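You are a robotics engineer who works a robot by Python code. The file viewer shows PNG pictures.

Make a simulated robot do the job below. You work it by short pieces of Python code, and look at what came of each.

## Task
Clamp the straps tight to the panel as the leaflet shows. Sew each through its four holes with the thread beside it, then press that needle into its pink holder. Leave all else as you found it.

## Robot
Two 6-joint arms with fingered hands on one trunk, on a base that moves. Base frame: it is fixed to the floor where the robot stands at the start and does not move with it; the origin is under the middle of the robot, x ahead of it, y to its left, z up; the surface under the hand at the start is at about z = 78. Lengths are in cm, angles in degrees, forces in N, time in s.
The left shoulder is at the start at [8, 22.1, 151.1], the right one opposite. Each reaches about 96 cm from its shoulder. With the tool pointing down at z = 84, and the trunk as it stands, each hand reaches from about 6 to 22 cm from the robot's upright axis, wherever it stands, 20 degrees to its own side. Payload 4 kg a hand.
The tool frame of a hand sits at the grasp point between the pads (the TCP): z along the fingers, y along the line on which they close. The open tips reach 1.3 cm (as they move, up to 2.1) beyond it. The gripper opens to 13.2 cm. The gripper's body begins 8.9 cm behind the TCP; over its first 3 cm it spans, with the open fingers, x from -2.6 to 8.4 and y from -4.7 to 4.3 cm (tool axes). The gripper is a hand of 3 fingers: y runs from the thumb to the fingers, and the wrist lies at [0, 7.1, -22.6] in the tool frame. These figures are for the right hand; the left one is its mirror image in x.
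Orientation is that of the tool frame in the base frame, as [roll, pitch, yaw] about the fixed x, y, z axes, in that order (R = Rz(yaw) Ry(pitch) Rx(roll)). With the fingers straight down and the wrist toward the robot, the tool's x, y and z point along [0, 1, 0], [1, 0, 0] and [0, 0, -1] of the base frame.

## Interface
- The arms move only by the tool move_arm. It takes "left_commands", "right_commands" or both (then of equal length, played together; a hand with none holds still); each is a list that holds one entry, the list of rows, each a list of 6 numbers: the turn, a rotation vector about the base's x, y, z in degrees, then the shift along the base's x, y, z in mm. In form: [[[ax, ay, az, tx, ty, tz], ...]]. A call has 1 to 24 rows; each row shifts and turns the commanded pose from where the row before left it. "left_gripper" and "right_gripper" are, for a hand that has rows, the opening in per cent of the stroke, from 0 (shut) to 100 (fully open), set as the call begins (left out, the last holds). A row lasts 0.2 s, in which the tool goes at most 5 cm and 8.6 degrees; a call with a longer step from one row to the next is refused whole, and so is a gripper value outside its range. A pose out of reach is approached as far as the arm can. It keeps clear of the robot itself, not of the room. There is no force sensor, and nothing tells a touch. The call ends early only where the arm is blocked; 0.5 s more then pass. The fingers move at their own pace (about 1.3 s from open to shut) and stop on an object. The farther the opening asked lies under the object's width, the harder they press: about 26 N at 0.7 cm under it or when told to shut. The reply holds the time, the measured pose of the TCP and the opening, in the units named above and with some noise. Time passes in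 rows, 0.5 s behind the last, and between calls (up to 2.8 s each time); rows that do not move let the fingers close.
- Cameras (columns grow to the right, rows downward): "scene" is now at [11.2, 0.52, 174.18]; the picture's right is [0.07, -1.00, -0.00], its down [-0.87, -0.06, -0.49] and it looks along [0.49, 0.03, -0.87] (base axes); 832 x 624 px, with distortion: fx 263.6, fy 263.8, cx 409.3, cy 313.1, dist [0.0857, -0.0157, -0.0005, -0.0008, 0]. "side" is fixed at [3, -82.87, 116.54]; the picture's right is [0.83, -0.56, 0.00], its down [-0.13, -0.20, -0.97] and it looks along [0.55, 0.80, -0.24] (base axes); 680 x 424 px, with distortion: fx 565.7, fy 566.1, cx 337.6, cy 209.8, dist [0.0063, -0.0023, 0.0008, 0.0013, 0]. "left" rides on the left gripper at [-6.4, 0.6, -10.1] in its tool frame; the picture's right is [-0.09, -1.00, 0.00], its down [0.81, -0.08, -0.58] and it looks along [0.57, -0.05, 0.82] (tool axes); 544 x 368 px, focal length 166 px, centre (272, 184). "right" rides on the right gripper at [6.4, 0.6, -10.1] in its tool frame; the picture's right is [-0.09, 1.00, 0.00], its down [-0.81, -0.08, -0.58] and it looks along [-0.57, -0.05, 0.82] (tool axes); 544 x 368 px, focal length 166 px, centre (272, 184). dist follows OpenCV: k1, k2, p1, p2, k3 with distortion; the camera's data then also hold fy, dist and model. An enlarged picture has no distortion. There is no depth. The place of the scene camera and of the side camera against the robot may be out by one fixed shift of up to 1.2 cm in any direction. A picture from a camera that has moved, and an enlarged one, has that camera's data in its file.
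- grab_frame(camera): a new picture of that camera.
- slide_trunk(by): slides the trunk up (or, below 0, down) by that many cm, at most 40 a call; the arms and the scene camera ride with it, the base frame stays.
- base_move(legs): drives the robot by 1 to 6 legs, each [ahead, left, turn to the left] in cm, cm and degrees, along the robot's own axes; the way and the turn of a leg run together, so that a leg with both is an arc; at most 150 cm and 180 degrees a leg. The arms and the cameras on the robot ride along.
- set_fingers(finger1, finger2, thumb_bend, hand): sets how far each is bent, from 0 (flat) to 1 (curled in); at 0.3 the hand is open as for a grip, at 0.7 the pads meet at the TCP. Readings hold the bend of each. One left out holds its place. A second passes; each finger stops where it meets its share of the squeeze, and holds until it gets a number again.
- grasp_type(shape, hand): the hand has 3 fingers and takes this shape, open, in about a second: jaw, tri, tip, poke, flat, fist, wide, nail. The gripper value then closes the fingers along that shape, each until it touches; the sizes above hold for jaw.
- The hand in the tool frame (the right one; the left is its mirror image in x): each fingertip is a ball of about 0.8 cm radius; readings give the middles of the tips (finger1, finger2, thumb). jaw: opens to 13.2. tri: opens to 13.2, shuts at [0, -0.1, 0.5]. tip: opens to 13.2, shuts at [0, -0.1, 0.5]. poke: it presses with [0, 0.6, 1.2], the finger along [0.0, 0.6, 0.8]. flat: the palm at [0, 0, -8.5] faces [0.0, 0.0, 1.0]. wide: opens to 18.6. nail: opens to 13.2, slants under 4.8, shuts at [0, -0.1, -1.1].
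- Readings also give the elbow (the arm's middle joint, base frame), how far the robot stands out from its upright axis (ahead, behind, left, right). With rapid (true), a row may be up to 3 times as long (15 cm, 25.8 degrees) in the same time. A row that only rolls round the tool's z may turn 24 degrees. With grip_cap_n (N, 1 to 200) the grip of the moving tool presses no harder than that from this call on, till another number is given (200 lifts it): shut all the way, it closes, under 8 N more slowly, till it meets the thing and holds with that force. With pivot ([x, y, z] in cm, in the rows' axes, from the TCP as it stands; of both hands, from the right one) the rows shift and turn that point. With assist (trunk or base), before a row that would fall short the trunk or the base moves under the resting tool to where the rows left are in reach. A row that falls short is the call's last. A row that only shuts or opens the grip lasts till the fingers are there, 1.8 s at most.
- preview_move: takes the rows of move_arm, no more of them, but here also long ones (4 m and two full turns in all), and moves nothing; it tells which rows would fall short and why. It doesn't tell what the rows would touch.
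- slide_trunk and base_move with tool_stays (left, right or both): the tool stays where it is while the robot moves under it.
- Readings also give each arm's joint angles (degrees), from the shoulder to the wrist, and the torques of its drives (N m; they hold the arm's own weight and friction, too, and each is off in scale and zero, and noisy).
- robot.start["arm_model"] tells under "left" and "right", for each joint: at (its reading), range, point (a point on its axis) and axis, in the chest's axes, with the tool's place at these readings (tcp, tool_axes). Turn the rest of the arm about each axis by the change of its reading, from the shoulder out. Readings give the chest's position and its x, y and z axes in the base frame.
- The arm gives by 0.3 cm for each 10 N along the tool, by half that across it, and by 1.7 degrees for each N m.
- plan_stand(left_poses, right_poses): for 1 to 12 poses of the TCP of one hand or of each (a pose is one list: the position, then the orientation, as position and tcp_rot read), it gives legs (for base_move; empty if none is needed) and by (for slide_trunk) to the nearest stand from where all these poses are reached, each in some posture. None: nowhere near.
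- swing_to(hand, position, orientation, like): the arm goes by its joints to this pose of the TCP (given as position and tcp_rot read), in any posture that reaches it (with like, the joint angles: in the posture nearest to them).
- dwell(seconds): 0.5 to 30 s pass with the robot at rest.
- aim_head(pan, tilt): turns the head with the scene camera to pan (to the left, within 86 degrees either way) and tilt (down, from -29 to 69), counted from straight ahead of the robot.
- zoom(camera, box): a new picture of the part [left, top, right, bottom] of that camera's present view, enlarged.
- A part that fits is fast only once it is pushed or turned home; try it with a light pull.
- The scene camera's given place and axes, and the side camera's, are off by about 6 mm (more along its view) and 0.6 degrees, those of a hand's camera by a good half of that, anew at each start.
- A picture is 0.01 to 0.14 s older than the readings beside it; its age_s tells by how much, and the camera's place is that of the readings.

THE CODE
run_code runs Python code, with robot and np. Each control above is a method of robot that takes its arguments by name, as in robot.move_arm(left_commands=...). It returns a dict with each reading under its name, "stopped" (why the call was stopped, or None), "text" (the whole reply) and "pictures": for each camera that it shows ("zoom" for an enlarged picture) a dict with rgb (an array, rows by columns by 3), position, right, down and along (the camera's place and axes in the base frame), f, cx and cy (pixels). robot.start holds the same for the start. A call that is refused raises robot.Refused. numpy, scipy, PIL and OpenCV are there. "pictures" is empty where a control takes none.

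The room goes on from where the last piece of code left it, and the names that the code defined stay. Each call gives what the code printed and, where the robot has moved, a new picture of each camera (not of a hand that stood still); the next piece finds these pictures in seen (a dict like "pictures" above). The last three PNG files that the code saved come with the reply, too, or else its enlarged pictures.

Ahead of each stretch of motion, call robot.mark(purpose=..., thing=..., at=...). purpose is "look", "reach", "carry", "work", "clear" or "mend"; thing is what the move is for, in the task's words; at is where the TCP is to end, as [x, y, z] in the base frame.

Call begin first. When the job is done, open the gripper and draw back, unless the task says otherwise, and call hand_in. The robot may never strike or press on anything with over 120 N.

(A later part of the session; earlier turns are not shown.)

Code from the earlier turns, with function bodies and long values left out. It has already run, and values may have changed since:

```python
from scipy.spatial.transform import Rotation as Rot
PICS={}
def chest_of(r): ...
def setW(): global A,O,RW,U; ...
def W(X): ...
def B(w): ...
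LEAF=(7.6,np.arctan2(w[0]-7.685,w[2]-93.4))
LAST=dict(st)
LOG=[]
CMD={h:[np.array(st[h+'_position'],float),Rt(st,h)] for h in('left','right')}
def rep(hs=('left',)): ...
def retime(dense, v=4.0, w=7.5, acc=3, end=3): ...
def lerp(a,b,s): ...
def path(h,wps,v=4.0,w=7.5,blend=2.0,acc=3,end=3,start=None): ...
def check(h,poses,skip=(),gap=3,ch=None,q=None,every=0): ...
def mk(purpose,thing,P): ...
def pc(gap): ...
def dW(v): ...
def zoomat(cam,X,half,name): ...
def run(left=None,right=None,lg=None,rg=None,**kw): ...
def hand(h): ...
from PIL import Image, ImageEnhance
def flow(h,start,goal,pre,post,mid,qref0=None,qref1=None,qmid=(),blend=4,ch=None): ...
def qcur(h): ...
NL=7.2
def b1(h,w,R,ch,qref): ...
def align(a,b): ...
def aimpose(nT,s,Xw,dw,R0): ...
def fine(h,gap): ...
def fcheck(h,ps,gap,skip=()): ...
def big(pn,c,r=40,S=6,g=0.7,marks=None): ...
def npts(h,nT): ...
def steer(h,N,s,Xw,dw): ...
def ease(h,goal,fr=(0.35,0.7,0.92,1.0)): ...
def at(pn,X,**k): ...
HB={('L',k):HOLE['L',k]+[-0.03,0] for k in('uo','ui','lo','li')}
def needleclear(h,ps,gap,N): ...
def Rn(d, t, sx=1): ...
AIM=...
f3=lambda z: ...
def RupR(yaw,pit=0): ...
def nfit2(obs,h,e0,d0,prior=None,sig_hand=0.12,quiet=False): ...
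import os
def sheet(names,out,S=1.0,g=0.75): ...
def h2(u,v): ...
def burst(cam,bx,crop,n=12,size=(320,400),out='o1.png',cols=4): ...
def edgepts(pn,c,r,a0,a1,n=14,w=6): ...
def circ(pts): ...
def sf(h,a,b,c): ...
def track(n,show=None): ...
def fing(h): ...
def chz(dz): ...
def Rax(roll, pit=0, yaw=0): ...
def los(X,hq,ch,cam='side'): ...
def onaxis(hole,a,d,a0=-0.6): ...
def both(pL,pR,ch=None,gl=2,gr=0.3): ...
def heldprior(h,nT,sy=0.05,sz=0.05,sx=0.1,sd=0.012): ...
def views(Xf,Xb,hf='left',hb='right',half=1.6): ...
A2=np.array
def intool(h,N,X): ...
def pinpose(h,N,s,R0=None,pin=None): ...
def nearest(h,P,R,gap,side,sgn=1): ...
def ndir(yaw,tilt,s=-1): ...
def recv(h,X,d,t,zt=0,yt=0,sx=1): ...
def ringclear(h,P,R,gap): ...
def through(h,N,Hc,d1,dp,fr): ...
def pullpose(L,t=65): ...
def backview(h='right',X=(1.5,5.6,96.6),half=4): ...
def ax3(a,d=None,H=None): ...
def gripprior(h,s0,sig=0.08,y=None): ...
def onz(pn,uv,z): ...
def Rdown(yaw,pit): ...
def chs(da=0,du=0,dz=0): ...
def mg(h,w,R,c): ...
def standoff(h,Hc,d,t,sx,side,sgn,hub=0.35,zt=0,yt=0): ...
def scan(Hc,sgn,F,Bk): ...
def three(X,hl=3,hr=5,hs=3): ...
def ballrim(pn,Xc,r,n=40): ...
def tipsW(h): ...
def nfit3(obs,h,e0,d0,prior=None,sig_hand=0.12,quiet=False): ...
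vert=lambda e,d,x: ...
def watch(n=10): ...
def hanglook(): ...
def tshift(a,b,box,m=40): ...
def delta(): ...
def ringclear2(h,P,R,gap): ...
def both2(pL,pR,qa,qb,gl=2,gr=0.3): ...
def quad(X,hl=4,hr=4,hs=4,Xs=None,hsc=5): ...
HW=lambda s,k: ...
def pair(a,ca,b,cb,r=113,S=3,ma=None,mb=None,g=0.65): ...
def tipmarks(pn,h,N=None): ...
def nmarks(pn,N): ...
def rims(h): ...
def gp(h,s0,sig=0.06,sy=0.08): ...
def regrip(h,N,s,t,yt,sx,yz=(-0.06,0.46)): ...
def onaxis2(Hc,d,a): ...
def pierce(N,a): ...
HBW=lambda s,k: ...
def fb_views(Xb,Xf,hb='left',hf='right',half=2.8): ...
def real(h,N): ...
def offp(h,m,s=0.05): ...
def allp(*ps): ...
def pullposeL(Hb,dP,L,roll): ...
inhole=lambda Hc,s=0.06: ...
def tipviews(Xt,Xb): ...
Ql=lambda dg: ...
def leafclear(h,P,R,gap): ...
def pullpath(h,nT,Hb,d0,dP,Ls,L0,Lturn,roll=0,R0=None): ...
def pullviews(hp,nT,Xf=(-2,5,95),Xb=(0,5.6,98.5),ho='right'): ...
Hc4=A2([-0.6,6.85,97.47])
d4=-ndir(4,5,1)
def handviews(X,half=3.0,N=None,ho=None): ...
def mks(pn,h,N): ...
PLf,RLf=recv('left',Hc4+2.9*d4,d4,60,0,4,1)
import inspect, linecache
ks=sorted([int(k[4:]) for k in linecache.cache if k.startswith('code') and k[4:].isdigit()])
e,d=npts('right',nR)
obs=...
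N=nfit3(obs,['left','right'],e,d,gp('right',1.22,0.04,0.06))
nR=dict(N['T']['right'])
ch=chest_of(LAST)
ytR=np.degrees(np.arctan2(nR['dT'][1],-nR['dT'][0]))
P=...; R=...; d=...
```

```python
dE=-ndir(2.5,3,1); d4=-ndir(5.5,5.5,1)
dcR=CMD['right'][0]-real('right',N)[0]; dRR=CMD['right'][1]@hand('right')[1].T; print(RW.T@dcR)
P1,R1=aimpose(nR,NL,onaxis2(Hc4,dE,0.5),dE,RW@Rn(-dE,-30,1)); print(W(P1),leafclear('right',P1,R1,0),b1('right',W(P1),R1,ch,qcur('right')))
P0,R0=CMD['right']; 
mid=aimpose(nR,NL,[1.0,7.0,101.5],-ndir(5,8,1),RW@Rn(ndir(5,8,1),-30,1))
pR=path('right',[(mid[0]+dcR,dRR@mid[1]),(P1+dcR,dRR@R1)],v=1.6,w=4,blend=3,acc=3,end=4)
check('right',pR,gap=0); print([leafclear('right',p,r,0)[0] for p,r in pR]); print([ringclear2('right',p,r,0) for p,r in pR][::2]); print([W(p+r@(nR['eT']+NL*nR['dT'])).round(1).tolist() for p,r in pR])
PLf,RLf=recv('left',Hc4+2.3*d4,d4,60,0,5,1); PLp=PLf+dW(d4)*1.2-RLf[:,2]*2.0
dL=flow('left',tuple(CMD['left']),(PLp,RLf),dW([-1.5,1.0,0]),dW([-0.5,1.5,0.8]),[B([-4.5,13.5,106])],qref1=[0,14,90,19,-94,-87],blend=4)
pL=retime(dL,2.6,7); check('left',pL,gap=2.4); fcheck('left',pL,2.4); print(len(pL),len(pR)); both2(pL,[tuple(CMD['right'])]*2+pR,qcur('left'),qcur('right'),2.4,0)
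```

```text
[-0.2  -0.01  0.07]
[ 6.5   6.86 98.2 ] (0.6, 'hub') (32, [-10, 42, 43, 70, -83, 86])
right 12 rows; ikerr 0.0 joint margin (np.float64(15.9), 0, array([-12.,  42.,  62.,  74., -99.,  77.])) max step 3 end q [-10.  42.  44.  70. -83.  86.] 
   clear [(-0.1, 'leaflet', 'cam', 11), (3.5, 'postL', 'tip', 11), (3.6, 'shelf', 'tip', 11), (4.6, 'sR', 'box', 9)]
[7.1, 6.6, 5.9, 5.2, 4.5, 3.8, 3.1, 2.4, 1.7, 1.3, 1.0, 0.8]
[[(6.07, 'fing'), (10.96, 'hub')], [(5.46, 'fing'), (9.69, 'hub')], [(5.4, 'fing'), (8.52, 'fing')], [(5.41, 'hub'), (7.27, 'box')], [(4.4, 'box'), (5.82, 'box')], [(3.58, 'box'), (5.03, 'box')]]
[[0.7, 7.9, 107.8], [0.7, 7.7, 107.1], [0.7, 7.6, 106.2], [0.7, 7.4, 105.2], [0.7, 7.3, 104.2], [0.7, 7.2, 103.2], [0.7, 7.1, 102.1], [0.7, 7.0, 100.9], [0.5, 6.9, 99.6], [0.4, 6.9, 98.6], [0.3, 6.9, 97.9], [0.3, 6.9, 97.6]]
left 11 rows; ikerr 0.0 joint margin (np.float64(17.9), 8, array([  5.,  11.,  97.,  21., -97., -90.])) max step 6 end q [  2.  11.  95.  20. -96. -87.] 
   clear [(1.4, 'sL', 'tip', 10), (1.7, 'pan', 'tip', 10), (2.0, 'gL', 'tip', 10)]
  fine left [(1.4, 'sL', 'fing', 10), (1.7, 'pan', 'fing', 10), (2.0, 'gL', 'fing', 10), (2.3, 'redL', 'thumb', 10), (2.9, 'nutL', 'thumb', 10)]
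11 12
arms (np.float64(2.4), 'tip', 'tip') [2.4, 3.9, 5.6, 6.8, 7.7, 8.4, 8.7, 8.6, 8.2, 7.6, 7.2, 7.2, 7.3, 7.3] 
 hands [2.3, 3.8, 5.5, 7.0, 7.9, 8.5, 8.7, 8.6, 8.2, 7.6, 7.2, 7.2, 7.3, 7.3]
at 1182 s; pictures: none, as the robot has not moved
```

```python
print(set(fine('right',0)[2]))
X,r_,t_=fine('right',0); print([(x.round(1).tolist(),rr) for x,rr,tt in zip(X,r_,t_) if tt=='cam'])
def leafby(h,P,R,gap):
    X,r,t=fine(h,gap); Pw=W(P+X@R.T); n=(LEAF[0]+(Pw[:,2]-93.4)*np.tan(LEAF[1])-Pw[:,0])*np.cos(LEAF[1]); out={}
    for tt,v in zip(t,n-r): out[tt]=min(out.get(tt,99),round(float(v),1))
    return out
print(leafby('right',P1,R1,0))
rows=[]
for L in LOG:
    if 'cmd' in L and W(L['cmd']['right'][0])[0]>4 and W(L['cmd']['right'][0])[2]<101: rows.append((L['t'],W(L['cmd']['right'][0]).round(1).tolist(),leafby('right',*L['cmd']['right'],0)))
for r in rows[:12]: print(r)
```

```text
{'fing', 'thumb', 'cam', 'hub', 'wrist', 'palm', 'box'}
[([6.6, 0.2, -10.9], np.float64(1.0)), ([6.6, 1.0, -10.9], np.float64(1.0)), ([7.6, 0.2, -12.1], np.float64(1.0)), ([7.6, 1.0, -12.1], np.float64(1.0)), ([6.6, 0.2, -12.3], np.float64(1.0)), ([6.6, 1.0, -12.3], np.float64(1.0)), ([5.0, 0.2, -11.6], np.float64(1.0)), ([5.0, 1.0, -11.6], np.float64(1.0)), ([3.5, 0.2, -11.6], np.float64(1.0)), ([3.5, 1.0, -11.6], np.float64(1.0)), ([7.2, 0.2, -13.2], np.float64(1.0)), ([7.2, 1.0, -13.2], np.float64(1.0))]
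{'fing': 1.0, 'thumb': 2.6, 'hub': 0.6, 'palm': 4.5, 'box': 9.9, 'cam': 0.7, 'wrist': 4.5}
(932.0, [5.3, 4.8, 97.5], {'fing': 1.8, 'thumb': 3.1, 'hub': 1.8, 'palm': 5.8, 'box': 11.0, 'cam': 1.4, 'wrist': 6.7})
(933.2, [4.6, 4.8, 97.7], {'fing': 2.5, 'thumb': 3.8, 'hub': 2.5, 'palm': 6.5, 'box': 11.7, 'cam': 2.1, 'wrist': 7.4})
(990.2, [4.2, 5.3, 99.9], {'fing': 3.9, 'thumb': 5.3, 'hub': 3.8, 'palm': 8.5, 'box': 13.6, 'cam': 4.7, 'wrist': 9.8})
(991.9, [4.2, 5.3, 99.9], {'fing': 3.9, 'thumb': 5.3, 'hub': 3.8, 'palm': 8.5, 'box': 13.6, 'cam': 4.7, 'wrist': 9.8})
(993.9, [4.2, 5.3, 99.9], {'fing': 3.9, 'thumb': 5.3, 'hub': 3.8, 'palm': 8.5, 'box': 13.6, 'cam': 4.7, 'wrist': 9.8})
(1015.9, [4.2, 5.3, 99.9], {'fing': 3.9, 'thumb': 5.3, 'hub': 3.8, 'palm': 8.5, 'box': 13.6, 'cam': 4.7, 'wrist': 9.8})
(1019.0, [4.2, 5.3, 99.9], {'fing': 3.9, 'thumb': 5.3, 'hub': 3.8, 'palm': 8.5, 'box': 13.6, 'cam': 4.7, 'wrist': 9.8})
(1024.7, [4.2, 5.3, 99.9], {'fing': 3.9, 'thumb': 5.3, 'hub': 3.8, 'palm': 8.5, 'box': 13.6, 'cam': 4.7, 'wrist': 9.8})
at 1182 s; pictures: none, as the robot has not moved
```

```python
dE=-ndir(2,5,1)
P1,R1=aimpose(nR,NL,onaxis2(Hc4,dE,0.4),dE,RW@Rn(-dE,-24,1)); print(W(P1),leafby('right',P1,R1,0))
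mid=aimpose(nR,NL,[0.9,7.0,101.5],-ndir(5,10,1),RW@Rn(ndir(5,10,1),-27,1))
pR=path('right',[(mid[0]+dcR,dRR@mid[1]),(P1+dcR,dRR@R1)],v=1.5,w=4,blend=3,acc=3,end=4)
check('right',pR,gap=0); print([leafclear('right',p-dcR,r,0)[0] for p,r in pR]); print(min(min(ringclear2('right',p,r,0)) for p,r in pR))
pR=[tuple(CMD['right'])]*2+pR
both2(pL,pR,qcur('left'),qcur('right'),2.4,0)
mk('work','left needle',P1)
run(left=pL,right=pR); rep(('left','right')); fing('right')
zoomat('right',B([0,6.2,98.0]),2.0,'v_right'); zoomat('left',B([-1,6.2,98.0]),2.0,'v_left'); os.remove('v_right.png'); os.remove('v_left.png')
pair('v_left',(272,184),'v_right',(272,184))
```

```text
[ 6.37  6.84 98.47] {'fing': 1.3, 'thumb': 2.8, 'hub': 1.0, 'palm': 5.6, 'box': 10.8, 'cam': 1.8, 'wrist': 6.4}
right 12 rows; ikerr 0.0 joint margin (np.float64(16.0), 0, array([-12.,  42.,  62.,  74., -99.,  77.])) max step 2 end q [-12.  39.  52.  63. -82.  92.] 
   clear [(0.9, 'leaflet', 'cam', 11), (3.7, 'postL', 'tip', 11), (3.8, 'sL', 'box', 11), (4.5, 'gL', 'tip', 9)]
[6.9, 6.4, 5.7, 5.1, 4.4, 3.8, 3.1, 2.5, 1.9, 1.5, 1.2, 1.0]
(2.68, 'box')
arms (np.float64(2.4), 'tip', 'tip') [2.4, 3.9, 5.6, 6.8, 7.7, 8.3, 8.7, 8.5, 8.1, 7.5, 7.1, 7.0, 7.1, 7.2] 
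 hands [2.3, 3.8, 5.5, 7.0, 7.8, 8.3, 8.6, 8.5, 8.1, 7.5, 7.0, 7.0, 7.1, 7.1]
left t 1185.5 W [-4.38  8.42 98.61] meas-cmd [ 0.02 -0.12  0.16] [-0.1  0.   0. ] gap 2.32 q [  2.  11.  96.  20. -96. -87.]
right t 1185.5 W [ 6.41  6.84 98.52] meas-cmd [ 0.24  0.02 -0.02] [-0.1 -0.1  0.1] gap 0.0 q [-12.  39.  53.  63. -82.  92.]
right t 1185.5 [[1.29, 0.72, 0.62], [-1.23, 0.66, 0.47], [-0.1, -0.84, 0.39]] D 1.53
at 1186 s; pictures: scene, right, left, side, o2.png
```

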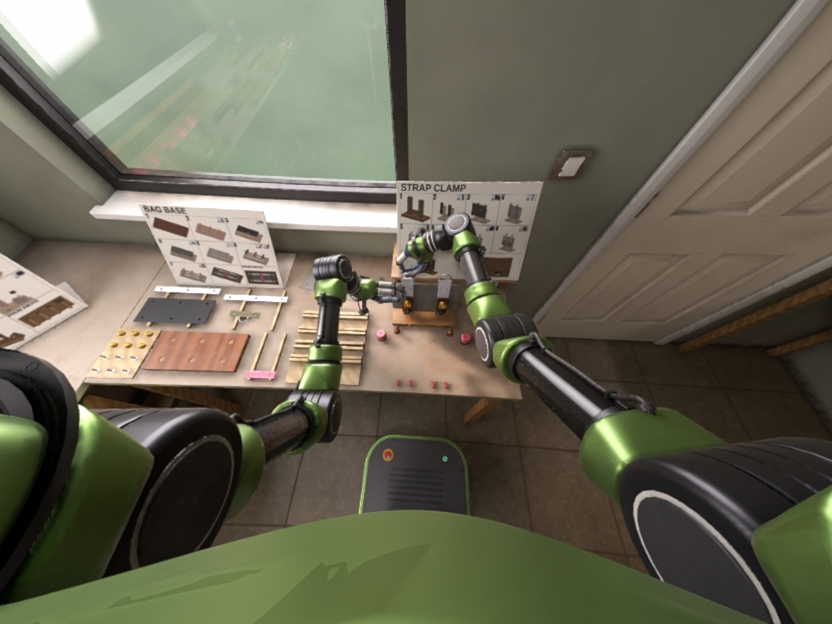

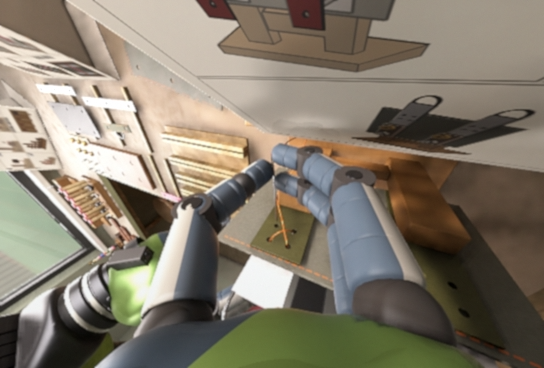

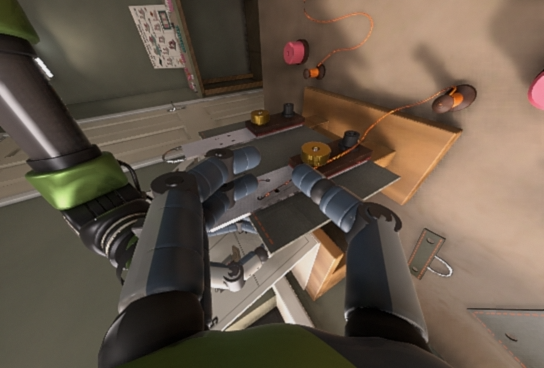

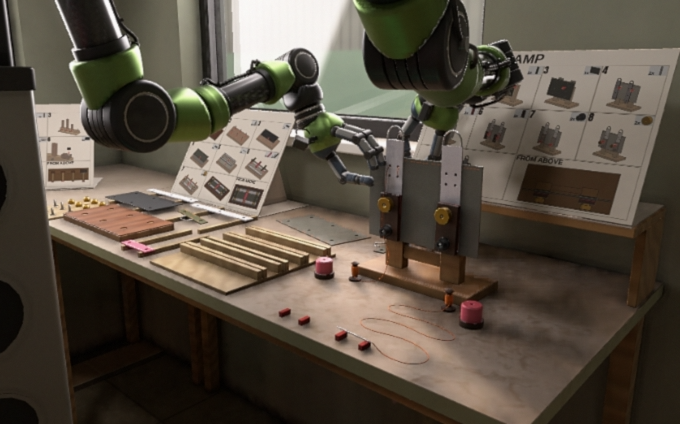

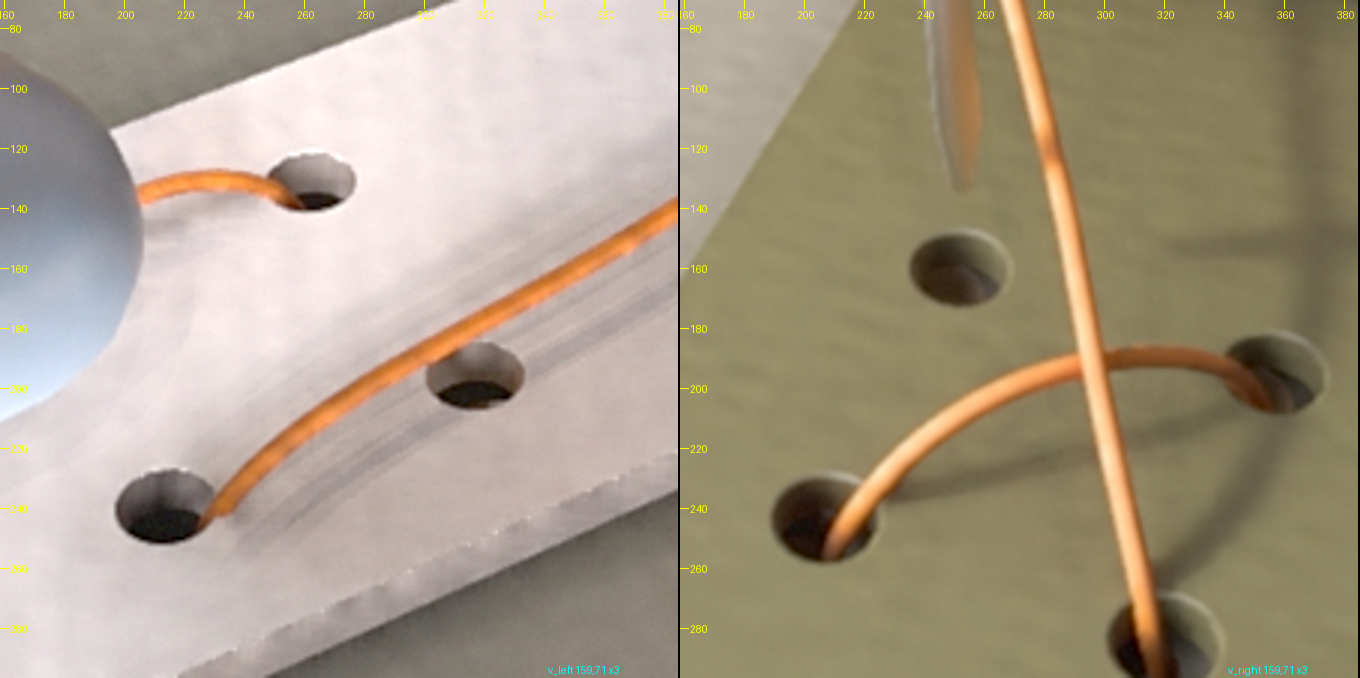

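```python
e,d=npts('right',nR)
obs=[('v_right','tip',(252.5,134),1.5),('v_right','on',(250,80),1.2),('v_right',HBW('L','lo'),(252,159.5),0.8),('v_right',HBW('L','li'),(357,194.7),1),('v_right',HBW('L','uo'),(207,242.5),1),('v_right',HBW('L','ui'),(320,284.5),1.2),
 ('v_left',HW('L','lo'),(316.5,195.5),0.8),('v_left',HW('L','uo'),(213.5,239),1),('v_left',HW('L','li'),(262,131),1)]
N=nfit3(obs,['right','left'],e,d,heldprior('right',nR)); print(pierce(N,-0.2),pierce(N,-1.0),'want',onaxis2(Hc4,dE,-0.2),onaxis2(Hc4,dE,-1.0))
zoomat('right',e+3*d,4,'k_right')
```

```text
eye [ 7.54  7.02 98.09] tip [ 0.37  6.73 97.43] dir [-0.995, -0.041, -0.091] 
  offs L [ 0.02 -0.05 -0.08] R [-0.03 -0.02 -0.06] side [0. 0. 0.] scene [0. 0. 0.] 
  res [ 0.5  0.  -0.5 -0.6  0.3 -0.4 -0.9  0.7  1.   0.4 -0.6 -0.7  0.3  0.2 -0.5  0.8  0.   0.1  0.4  0.1  0.   0.1  0.1]
   right tool: s at thumb 1.21 (from tip 5.99) y,z there [-0.06  0.47] dir [-0.999, -0.024, 0.043] sd [0.07 0.04 0.05]
   left tool: s at thumb 11.63 (from tip -4.43) y,z there [-0.36  2.35] dir [-0.997, 0.063, -0.05] sd [0.12 0.1  0.09]
[-0.2   6.71 97.38] [-1.    6.67 97.31] want [-0.2   6.86 97.51] [-1.    6.84 97.43]
at 1187 s; pictures: k_right.png
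```

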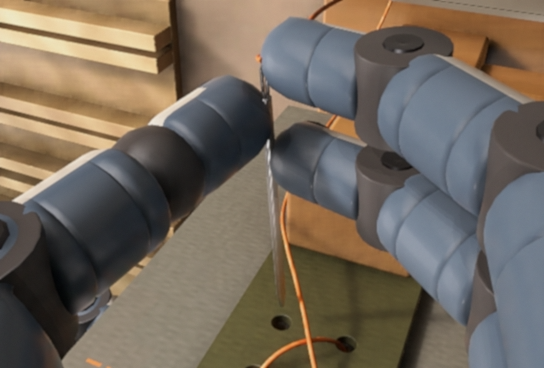

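```python
dE=-ndir(2,4,1)
g0=steer('right',N,NL,onaxis2(Hc4,dE,0.05),dE); g=steer('right',N,NL,onaxis2(Hc4,dE,-0.3),dE)
run(right=ease('right',g0,(0.5,1.0))+[lerp(g0,g,0.7),g]); rep(('right',))
zoomat('right',B([0,6.2,98.0]),2.0,'v_right'); os.remove('v_right.png'); zoomat('left',B([-1,6.2,98.0]),2.0,'v_left'); os.remove('v_left.png')
pair('v_left',(272,184),'v_right',(272,184))
```

```text
right t 1188.4 W [ 5.67  6.87 98.32] meas-cmd [ 0.15 -0.05 -0.15] [-0.2 -0.2 -0.1] gap 0.0 q [-13.  38.  54.  63. -82.  94.]
at 1189 s; pictures: scene, right, side, o2.png
```

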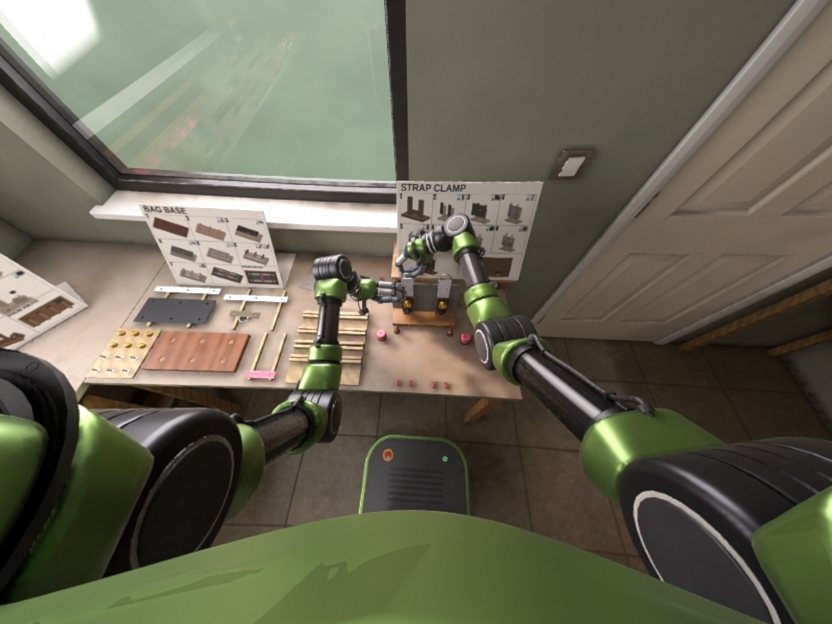

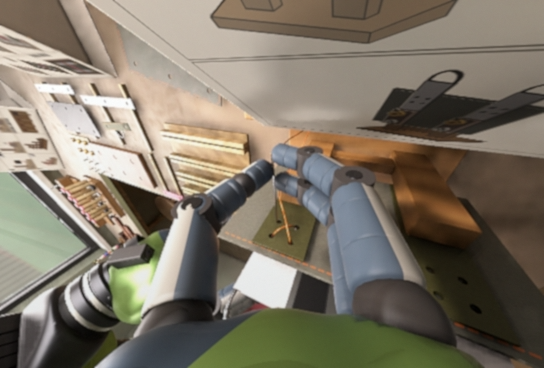

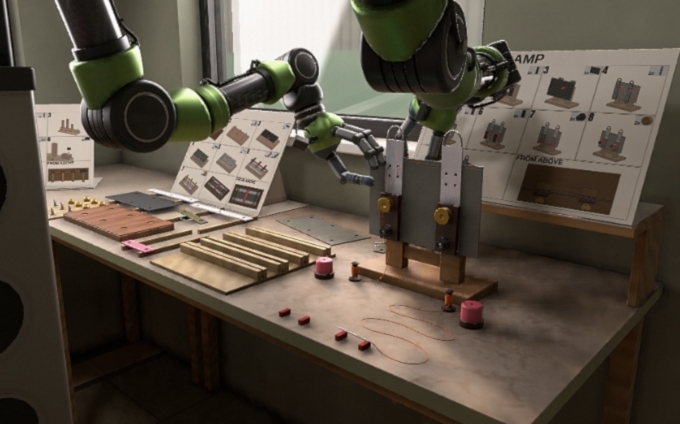

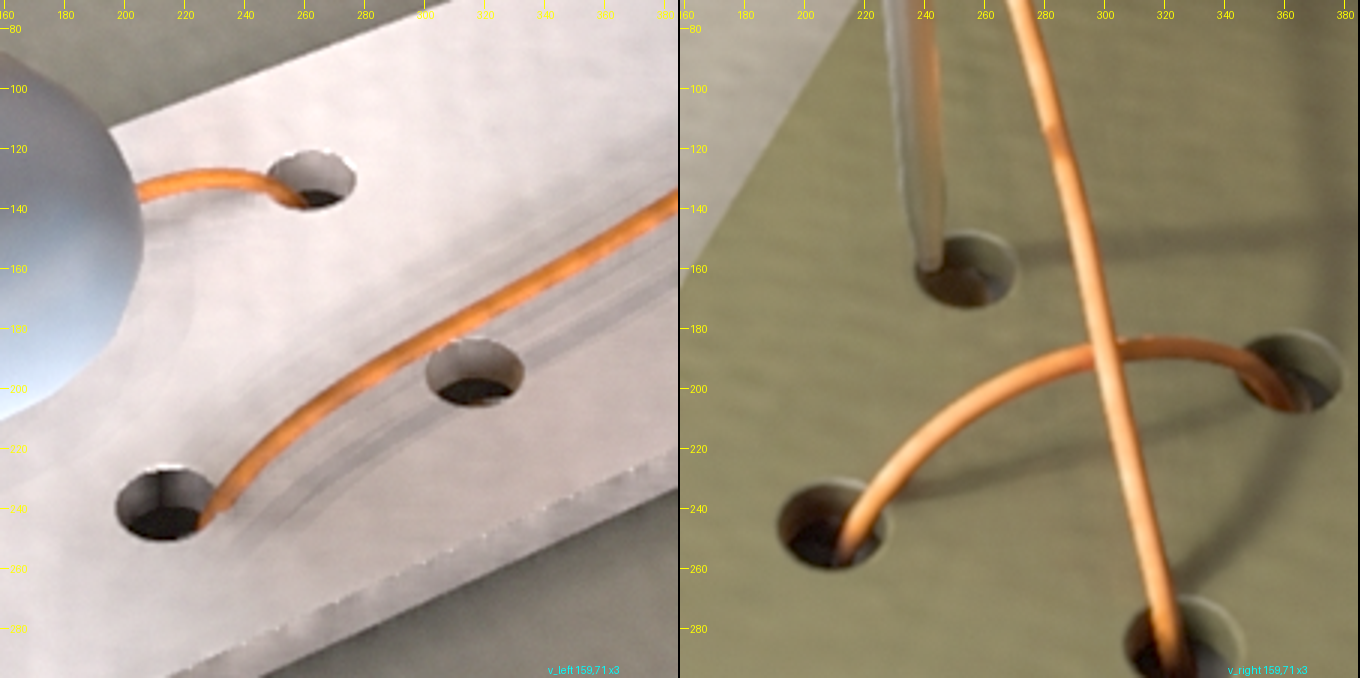

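```python
e,d=npts('right',nR); fing('right')
obs=[('v_right','tip',(241.7,160.5),1.5),('v_right','on',(235.5,80),1.2),('v_right',HBW('L','lo'),(253.7,160),0.8),('v_right',HBW('L','li'),(362,194.5),1),('v_right',HBW('L','uo'),(209,245.5),1),('v_right',HBW('L','ui'),(326.3,286),1.2)]
N=nfit3(obs,['right'],e,d,heldprior('right',nR,sx=0.2)); print(pierce(N,-0.2),pierce(N,-1.0),'want',onaxis2(Hc4,dE,-0.2),onaxis2(Hc4,dE,-1.0))
k0=PICS['k_right']['rgb'].copy(); PICS['k0']=dict(PICS['k_right']); zoomat('right',e+3*d,4,'k_right'); os.remove('k_right.png')
im=Image.new('RGB',(1360,680)); im.paste(big('k0',(272,120),r=85,S=4),(0,0)); im.paste(big('k_right',(272,120),r=85,S=4),(680,0)); im.save('o2.png')
zoomat('right',B([-0.2,6.73,97.47]),1,'v_r2'); os.remove('v_r2.png'); at('v_r2',B([-0.2,6.73,97.47]),r=42,S=8,g=0.6).save('o1.png')
```

```text
right t 1188.4 [[1.29, 0.72, 0.62], [-1.23, 0.66, 0.47], [-0.1, -0.84, 0.39]] D 1.53
eye [ 6.87  7.18 97.97] tip [-0.31  6.94 97.45] dir [-0.997, -0.034, -0.072] 
  offs L [0. 0. 0.] R [-0.01  0.02 -0.04] side [0. 0. 0.] scene [0. 0. 0.] 
  res [-0.1  0.  -0.  -0.5  0.5  0.  -0.9  0.6  0.5 -0.  -0.3  0.   0.2  0.  -0.   0.2  0. ]
   right tool: s at thumb 1.20 (from tip 6.00) y,z there [-0.07  0.46] dir [-0.999, -0.022, 0.043] sd [0.09 0.04 0.05]
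[-0.2   6.94 97.46] [-1.    6.92 97.4 ] want [-0.2   6.86 97.5 ] [-1.    6.84 97.44]
at 1193 s; pictures: o2.png, o1.png
```

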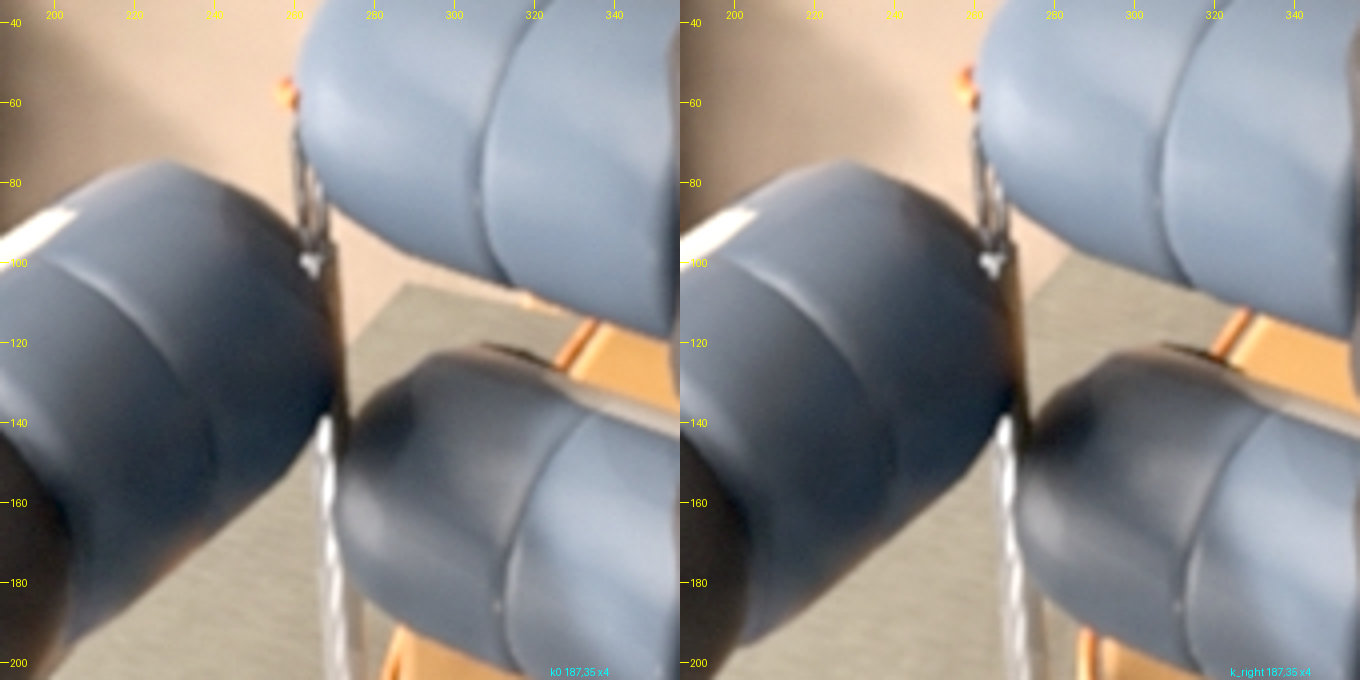

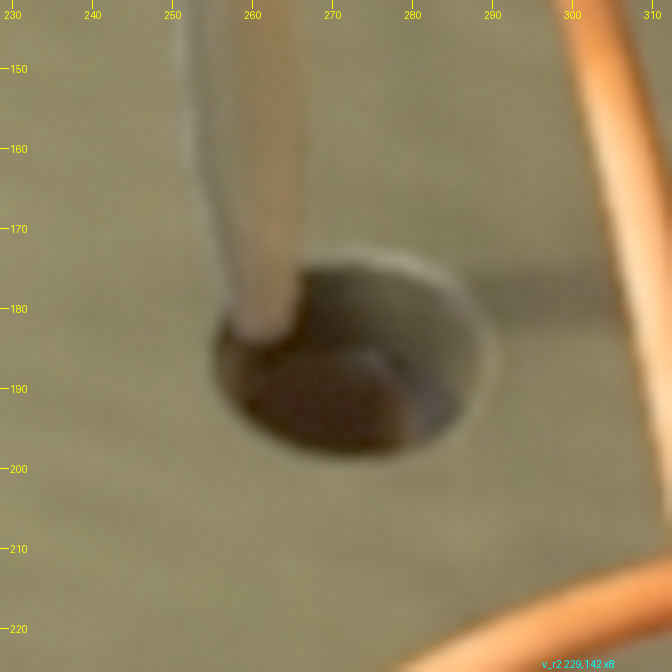

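```python
g0=steer('right',N,NL,onaxis2(Hc4,dE,-0.36)+[0,-0.02,0],dE); g=steer('right',N,NL,onaxis2(Hc4,dE,-1.6)+[0,-0.01,0],dE)
run(right=[g0]+[lerp(g0,g,f) for f in(0.1,0.3,0.55,0.8,0.95,1.0)]); rep(('right',)); fing('right')
zoomat('right',B([0,6.2,98.0]),2.0,'v_right'); os.remove('v_right.png'); zoomat('left',B([-1.3,6.4,97.8]),2.0,'v_left'); os.remove('v_left.png')
pair('v_left',(272,184),'v_right',(272,184))
e,d=npts('right',nR); zoomat('right',e+3*d,4,'k_right'); os.remove('k_right.png'); zoomat('side',B([-2,6.7,97.5]),2,'v_side'); os.remove('v_side.png')
im=Image.new('RGB',(1360,680)); im.paste(at('v_side',B([-2,6.7,97.5]),r=68,S=5),(0,0)); im.paste(big('k_right',(272,120),r=85,S=4),(680,0)); im.save('o1.png')
```

```text
right t 1197.7 W [ 4.35  6.9  98.22] meas-cmd [ 0.12  0.12 -0.18] [-0.1 -0.2 -0.1] gap 0.0 q [-13.  35.  60.  63. -83.  96.]
right t 1197.7 [[1.29, 0.72, 0.62], [-1.23, 0.66, 0.47], [-0.1, -0.84, 0.39]] D 1.53
at 1198 s; pictures: scene, right, side, o2.png, o1.png
```

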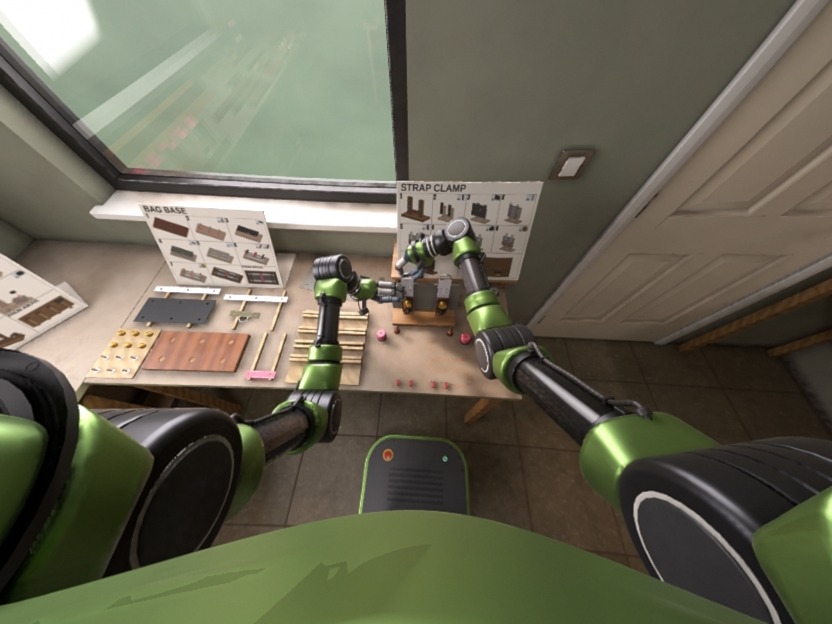

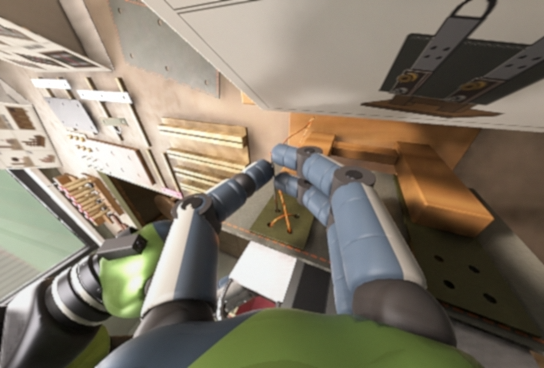

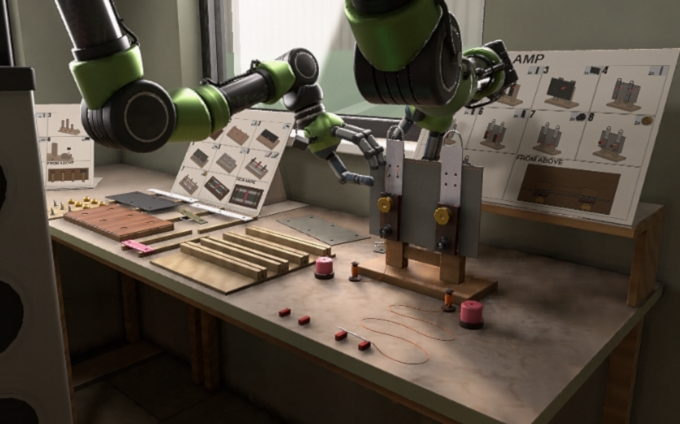

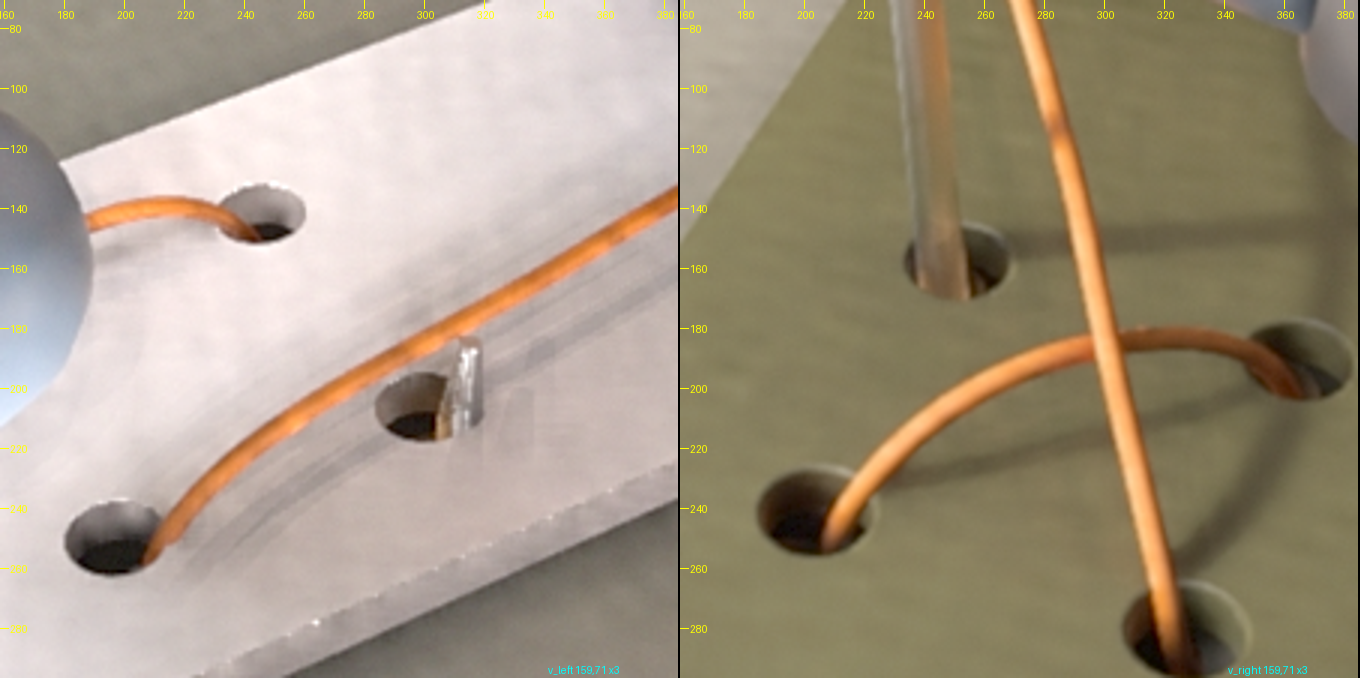

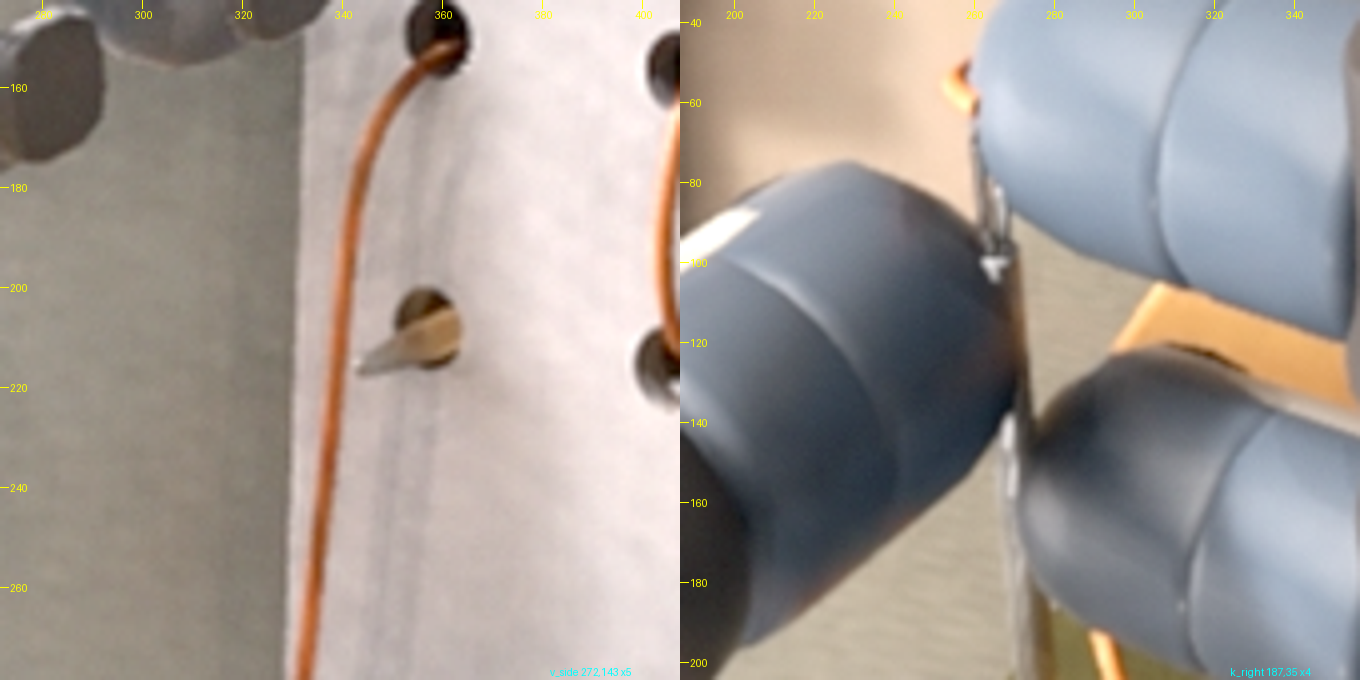

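```python
obs=[('v_right','on',(237.5,80),1.2),('v_right','on',(245,160),1.2),('v_right',HBW('L','lo'),(251.3,157.5),0.8),('v_right',HBW('L','li'),(365,190.5),1),('v_right',HBW('L','uo'),(204.5,240.5),1),('v_right',HBW('L','ui'),(327,281.5),1.2),
 ('v_left','tip',(315,184),1.5),('v_left','on',(311.5,208),1.2),('v_left',HW('L','lo'),(299.7,206),0.8),('v_left',HW('L','uo'),(196.3,249.5),1),('v_left',HW('L','li'),(245.5,141),1),
 ('v_side','tip',(343,216.3),0.7),('v_side',HW('L','lo'),(357,208),0.5),('v_side',HW('L','uo'),(359,149.5),0.6)]
N=nfit3(obs,['right','left'],e,d,heldprior('right',nR,sx=0.1)); print(pierce(N,-0.2),pierce(N,-1.0),'want',onaxis2(Hc4,dE,-0.2),onaxis2(Hc4,dE,-1.0))
nR=dict(N['T']['right'])
s0=(Hc4[0]-W(N['e'])[0])/(N['d']@A); dp=s0-1.2-2.55; print(s0,dp)
fr=[0.04,0.12,0.24,0.38,0.52,0.66,0.8,0.92,1.0]
pR=through('right',N,Hc4,d4,dp,fr)
dcR=CMD['right'][0]-real('right',N)[0]; dcL=CMD['left'][0]-real('left',N)[0]
for i,f in enumerate(fr):
    Q=Rot.from_rotvec(dW(-d4)*np.radians(5*f)).as_matrix(); Xa=B(Hc4)+dcR; pR[i]=(Xa+Q@(pR[i][0]-Xa),Q@pR[i][1])
print((RW.T@pR[-1][1])[:,2],nearest('right',pR[-1][0]-dcR,pR[-1][1],-0.1,1),ringclear2('right',pR[-1][0]-dcR,pR[-1][1],0))
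```

```text
eye [ 5.65  7.05 97.92] tip [-1.51  6.87 97.27] dir [-0.996, -0.025, -0.091] 
  offs L [ 0.04 -0.07 -0.09] R [-0.08 -0.01 -0.03] side [ 0.03 -0.04  0.  ] scene [0. 0. 0.] 
  res [ 0.  -1.4  0.   0.2  0.3 -0.4  0.1  1.1  0.4 -0.6 -0.7 -1.1 -0.2 -0.6  0.4  0.6 -0.3  0.5  0.5  0.6 -0.1 -0.3 -0.1  0.2  0.1  1.7  0.9  1.6  0.1
  0.1  1.9]
   right tool: s at thumb 1.37 (from tip 5.83) y,z there [-0.04  0.53] dir [-0.998, -0.024, 0.066] sd [0.05 0.03 0.05]
   left tool: s at thumb 9.73 (from tip -2.53) y,z there [-0.48  2.09] dir [-0.996, 0.055, -0.064] sd [0.06 0.03 0.08]
[-0.2   6.91 97.39] [-1.    6.89 97.32] want [-0.2   6.86 97.5 ] [-1.    6.84 97.44]
6.281159636616248 2.5311596366162483
[-0.03  0.48 -0.88] (0.02, 'hub') [(0.93, 'thumb'), (2.27, 'palm')]
at 1198 s; pictures: none, as the robot has not moved
```

```python
for pr in(0.1,):
    N=nfit3(obs+[('k_right','sh',(265,100.5),1.5),('k_right','on',(270.5,170),1.5)],['right','left'],e,d,heldprior('right',{'eT':A2([1.2,-0.05,0.41]),'dT':nR['dT']},sx=0.06)); print(pierce(N,-0.2),pierce(N,-1.0))
nR=dict(N['T']['right'])
```

```text
eye [ 5.61  7.01 98.13] tip [-1.53  6.87 97.26] dir [-0.993, -0.02, -0.12] 
  offs L [ 0.04 -0.08 -0.09] R [ 0.04 -0.04  0.08] side [ 0.03 -0.04 -0.  ] scene [0. 0. 0.] 
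  res [-0.9 -1.4  0.5  0.9 -0.6 -0.1  1.   0.8 -0.  -1.2 -0.4 -1.7  0.4 -0.5  0.6  0.7 -0.1  0.6  0.6  0.3  0.3 -0.1 -0.2  0.3  0.   0.5 -1.7  0.9  0.3
  0.3  0.1  0.2  0.6  2.4]
   right tool: s at thumb 1.22 (from tip 5.98) y,z there [-0.07  0.46] dir [-0.995, -0.016, 0.094] sd [0.03 0.02 0.04]
   left tool: s at thumb 9.71 (from tip -2.51) y,z there [-0.55  2.12] dir [-0.998, 0.028, -0.053] sd [0.06 0.03 0.08]
[-0.2   6.9  97.42] [-1.    6.88 97.33]
at 1198 s; pictures: none, as the robot has not moved
```

```python
N=nfit3(obs+[('k_right','sh',(265,100.5),1.5),('k_right','on',(270.5,170),1.5)],['right','left'],e,d,heldprior('right',{'eT':A2([1.2,-0.05,0.41]),'dT':A2([-0.999,-0.022,0.043])},sx=0.06)); nR=dict(N['T']['right'])
d4=-ndir(5.5,6,1)
s0=(Hc4[0]-W(N['e'])[0])/(N['d']@A); dp=s0-1.2-2.6; print(s0,dp)
pR=through('right',N,Hc4,d4,dp,fr)
dcR=CMD['right'][0]-real('right',N)[0]; dcL=CMD['left'][0]-real('left',N)[0]
for i,f in enumerate(fr):
    Q=Rot.from_rotvec(dW(-d4)*np.radians(5*f)).as_matrix(); Xa=B(Hc4)+dcR; pR[i]=(Xa+Q@(pR[i][0]-Xa),Q@pR[i][1])
print(nearest('right',pR[-1][0]-dcR,pR[-1][1],-0.1,1),ringclear2('right',pR[-1][0]-dcR,pR[-1][1],0))
Pn,Rn_=recv('left',Hc4+2.75*d4,d4,60,0,5,1); Pn=Pn+dcL
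pL=path('left',[(Pn+dW(d4)*0.6,Rn_),(Pn,Rn_)],v=0.5,blend=0.5,acc=2,end=3); print(len(pL),nearest('left',Pn-dcL,Rn_,2.4,-1))
Nn={'e':B(Hc4-3.8*d4),'d':dW(d4),'off':N['off']}; print(needleclear('left',pL,2.4,Nn))
mk('work','left needle',pR[-1][0]); run(left=pL,right=pR); rep(('left','right')); fing('right')
zoomat('left',B([-2.3,6.6,97.4]),2.6,'v_left'); zoomat('right',B([1,6.6,97.8]),2.8,'v_right'); zoomat('side',B([-2.5,6.7,97.5]),2,'v_side'); zoomat('scene',B([-2.5,6.7,97.5]),2,'v_scene')
for n in('v_left','v_right','v_side','v_scene'): os.remove(n+'.png')
pair('v_left',(272,184),'v_right',(272,184))
im=Image.new('RGB',(1360,680)); im.paste(at('v_side',B([-2.5,6.7,97.5]),r=85,S=4),(0,0)); im.paste(at('v_scene',B([-2.5,6.7,97.5]),r=56,S=6),(680,0)); im.save('o1.png')
```

```text
eye [ 5.61  7.02 98.1 ] tip [-1.54  6.87 97.27] dir [-0.993, -0.022, -0.116] 
  offs L [ 0.05 -0.08 -0.09] R [ 0.02 -0.03  0.06] side [ 0.03 -0.04 -0.  ] scene [0. 0. 0.] 
  res [-0.9 -1.4  0.4  0.9 -0.4 -0.   0.9  1.   0.1 -1.  -0.7 -2.   0.6 -0.3  0.7  0.7 -0.   0.7  0.6  0.1  0.1 -0.1 -0.1  0.4  0.1  0.5 -2.   0.9  0.5
  0.2  1.   0.3  0.5  3.9]
   right tool: s at thumb 1.23 (from tip 5.97) y,z there [-0.07  0.46] dir [-0.996, -0.016, 0.09] sd [0.03 0.02 0.04]
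   left tool: s at thumb 9.69 (from tip -2.49) y,z there [-0.54  2.11] dir [-0.998, 0.032, -0.054] sd [0.06 0.03 0.08]
6.248539459597018 2.448539459597018
(0.22, 'hub') [(1.22, 'thumb'), (2.54, 'palm')]
7 (0.61, 'fing')
[(1.47, 'thumb'), (1.23, 'thumb'), (1.05, 'thumb'), (0.96, 'thumb'), (0.94, 'thumb'), (0.94, 'thumb'), (0.94, 'thumb')]
left t 1200.5 W [-3.43  6.91 97.49] meas-cmd [ 0.   -0.17  0.03] [-0.3  0.1 -0.2] gap 2.32 q [  0.  12.  92.  19. -93. -86.]
right t 1200.5 W [ 2.02  6.76 98.12] meas-cmd [ 0.2  -0.1  -0.04] [-0.2 -0.1  0. ] gap 0.0 q [-12.  33.  60.  68. -88.  92.]
right t 1200.5 [[1.18, 0.69, 0.55], [-1.23, 0.66, 0.47], [-0.1, -0.84, 0.39]] D 1.52
at 1202 s; pictures: scene, right, left, side, o2.png, o1.png
```

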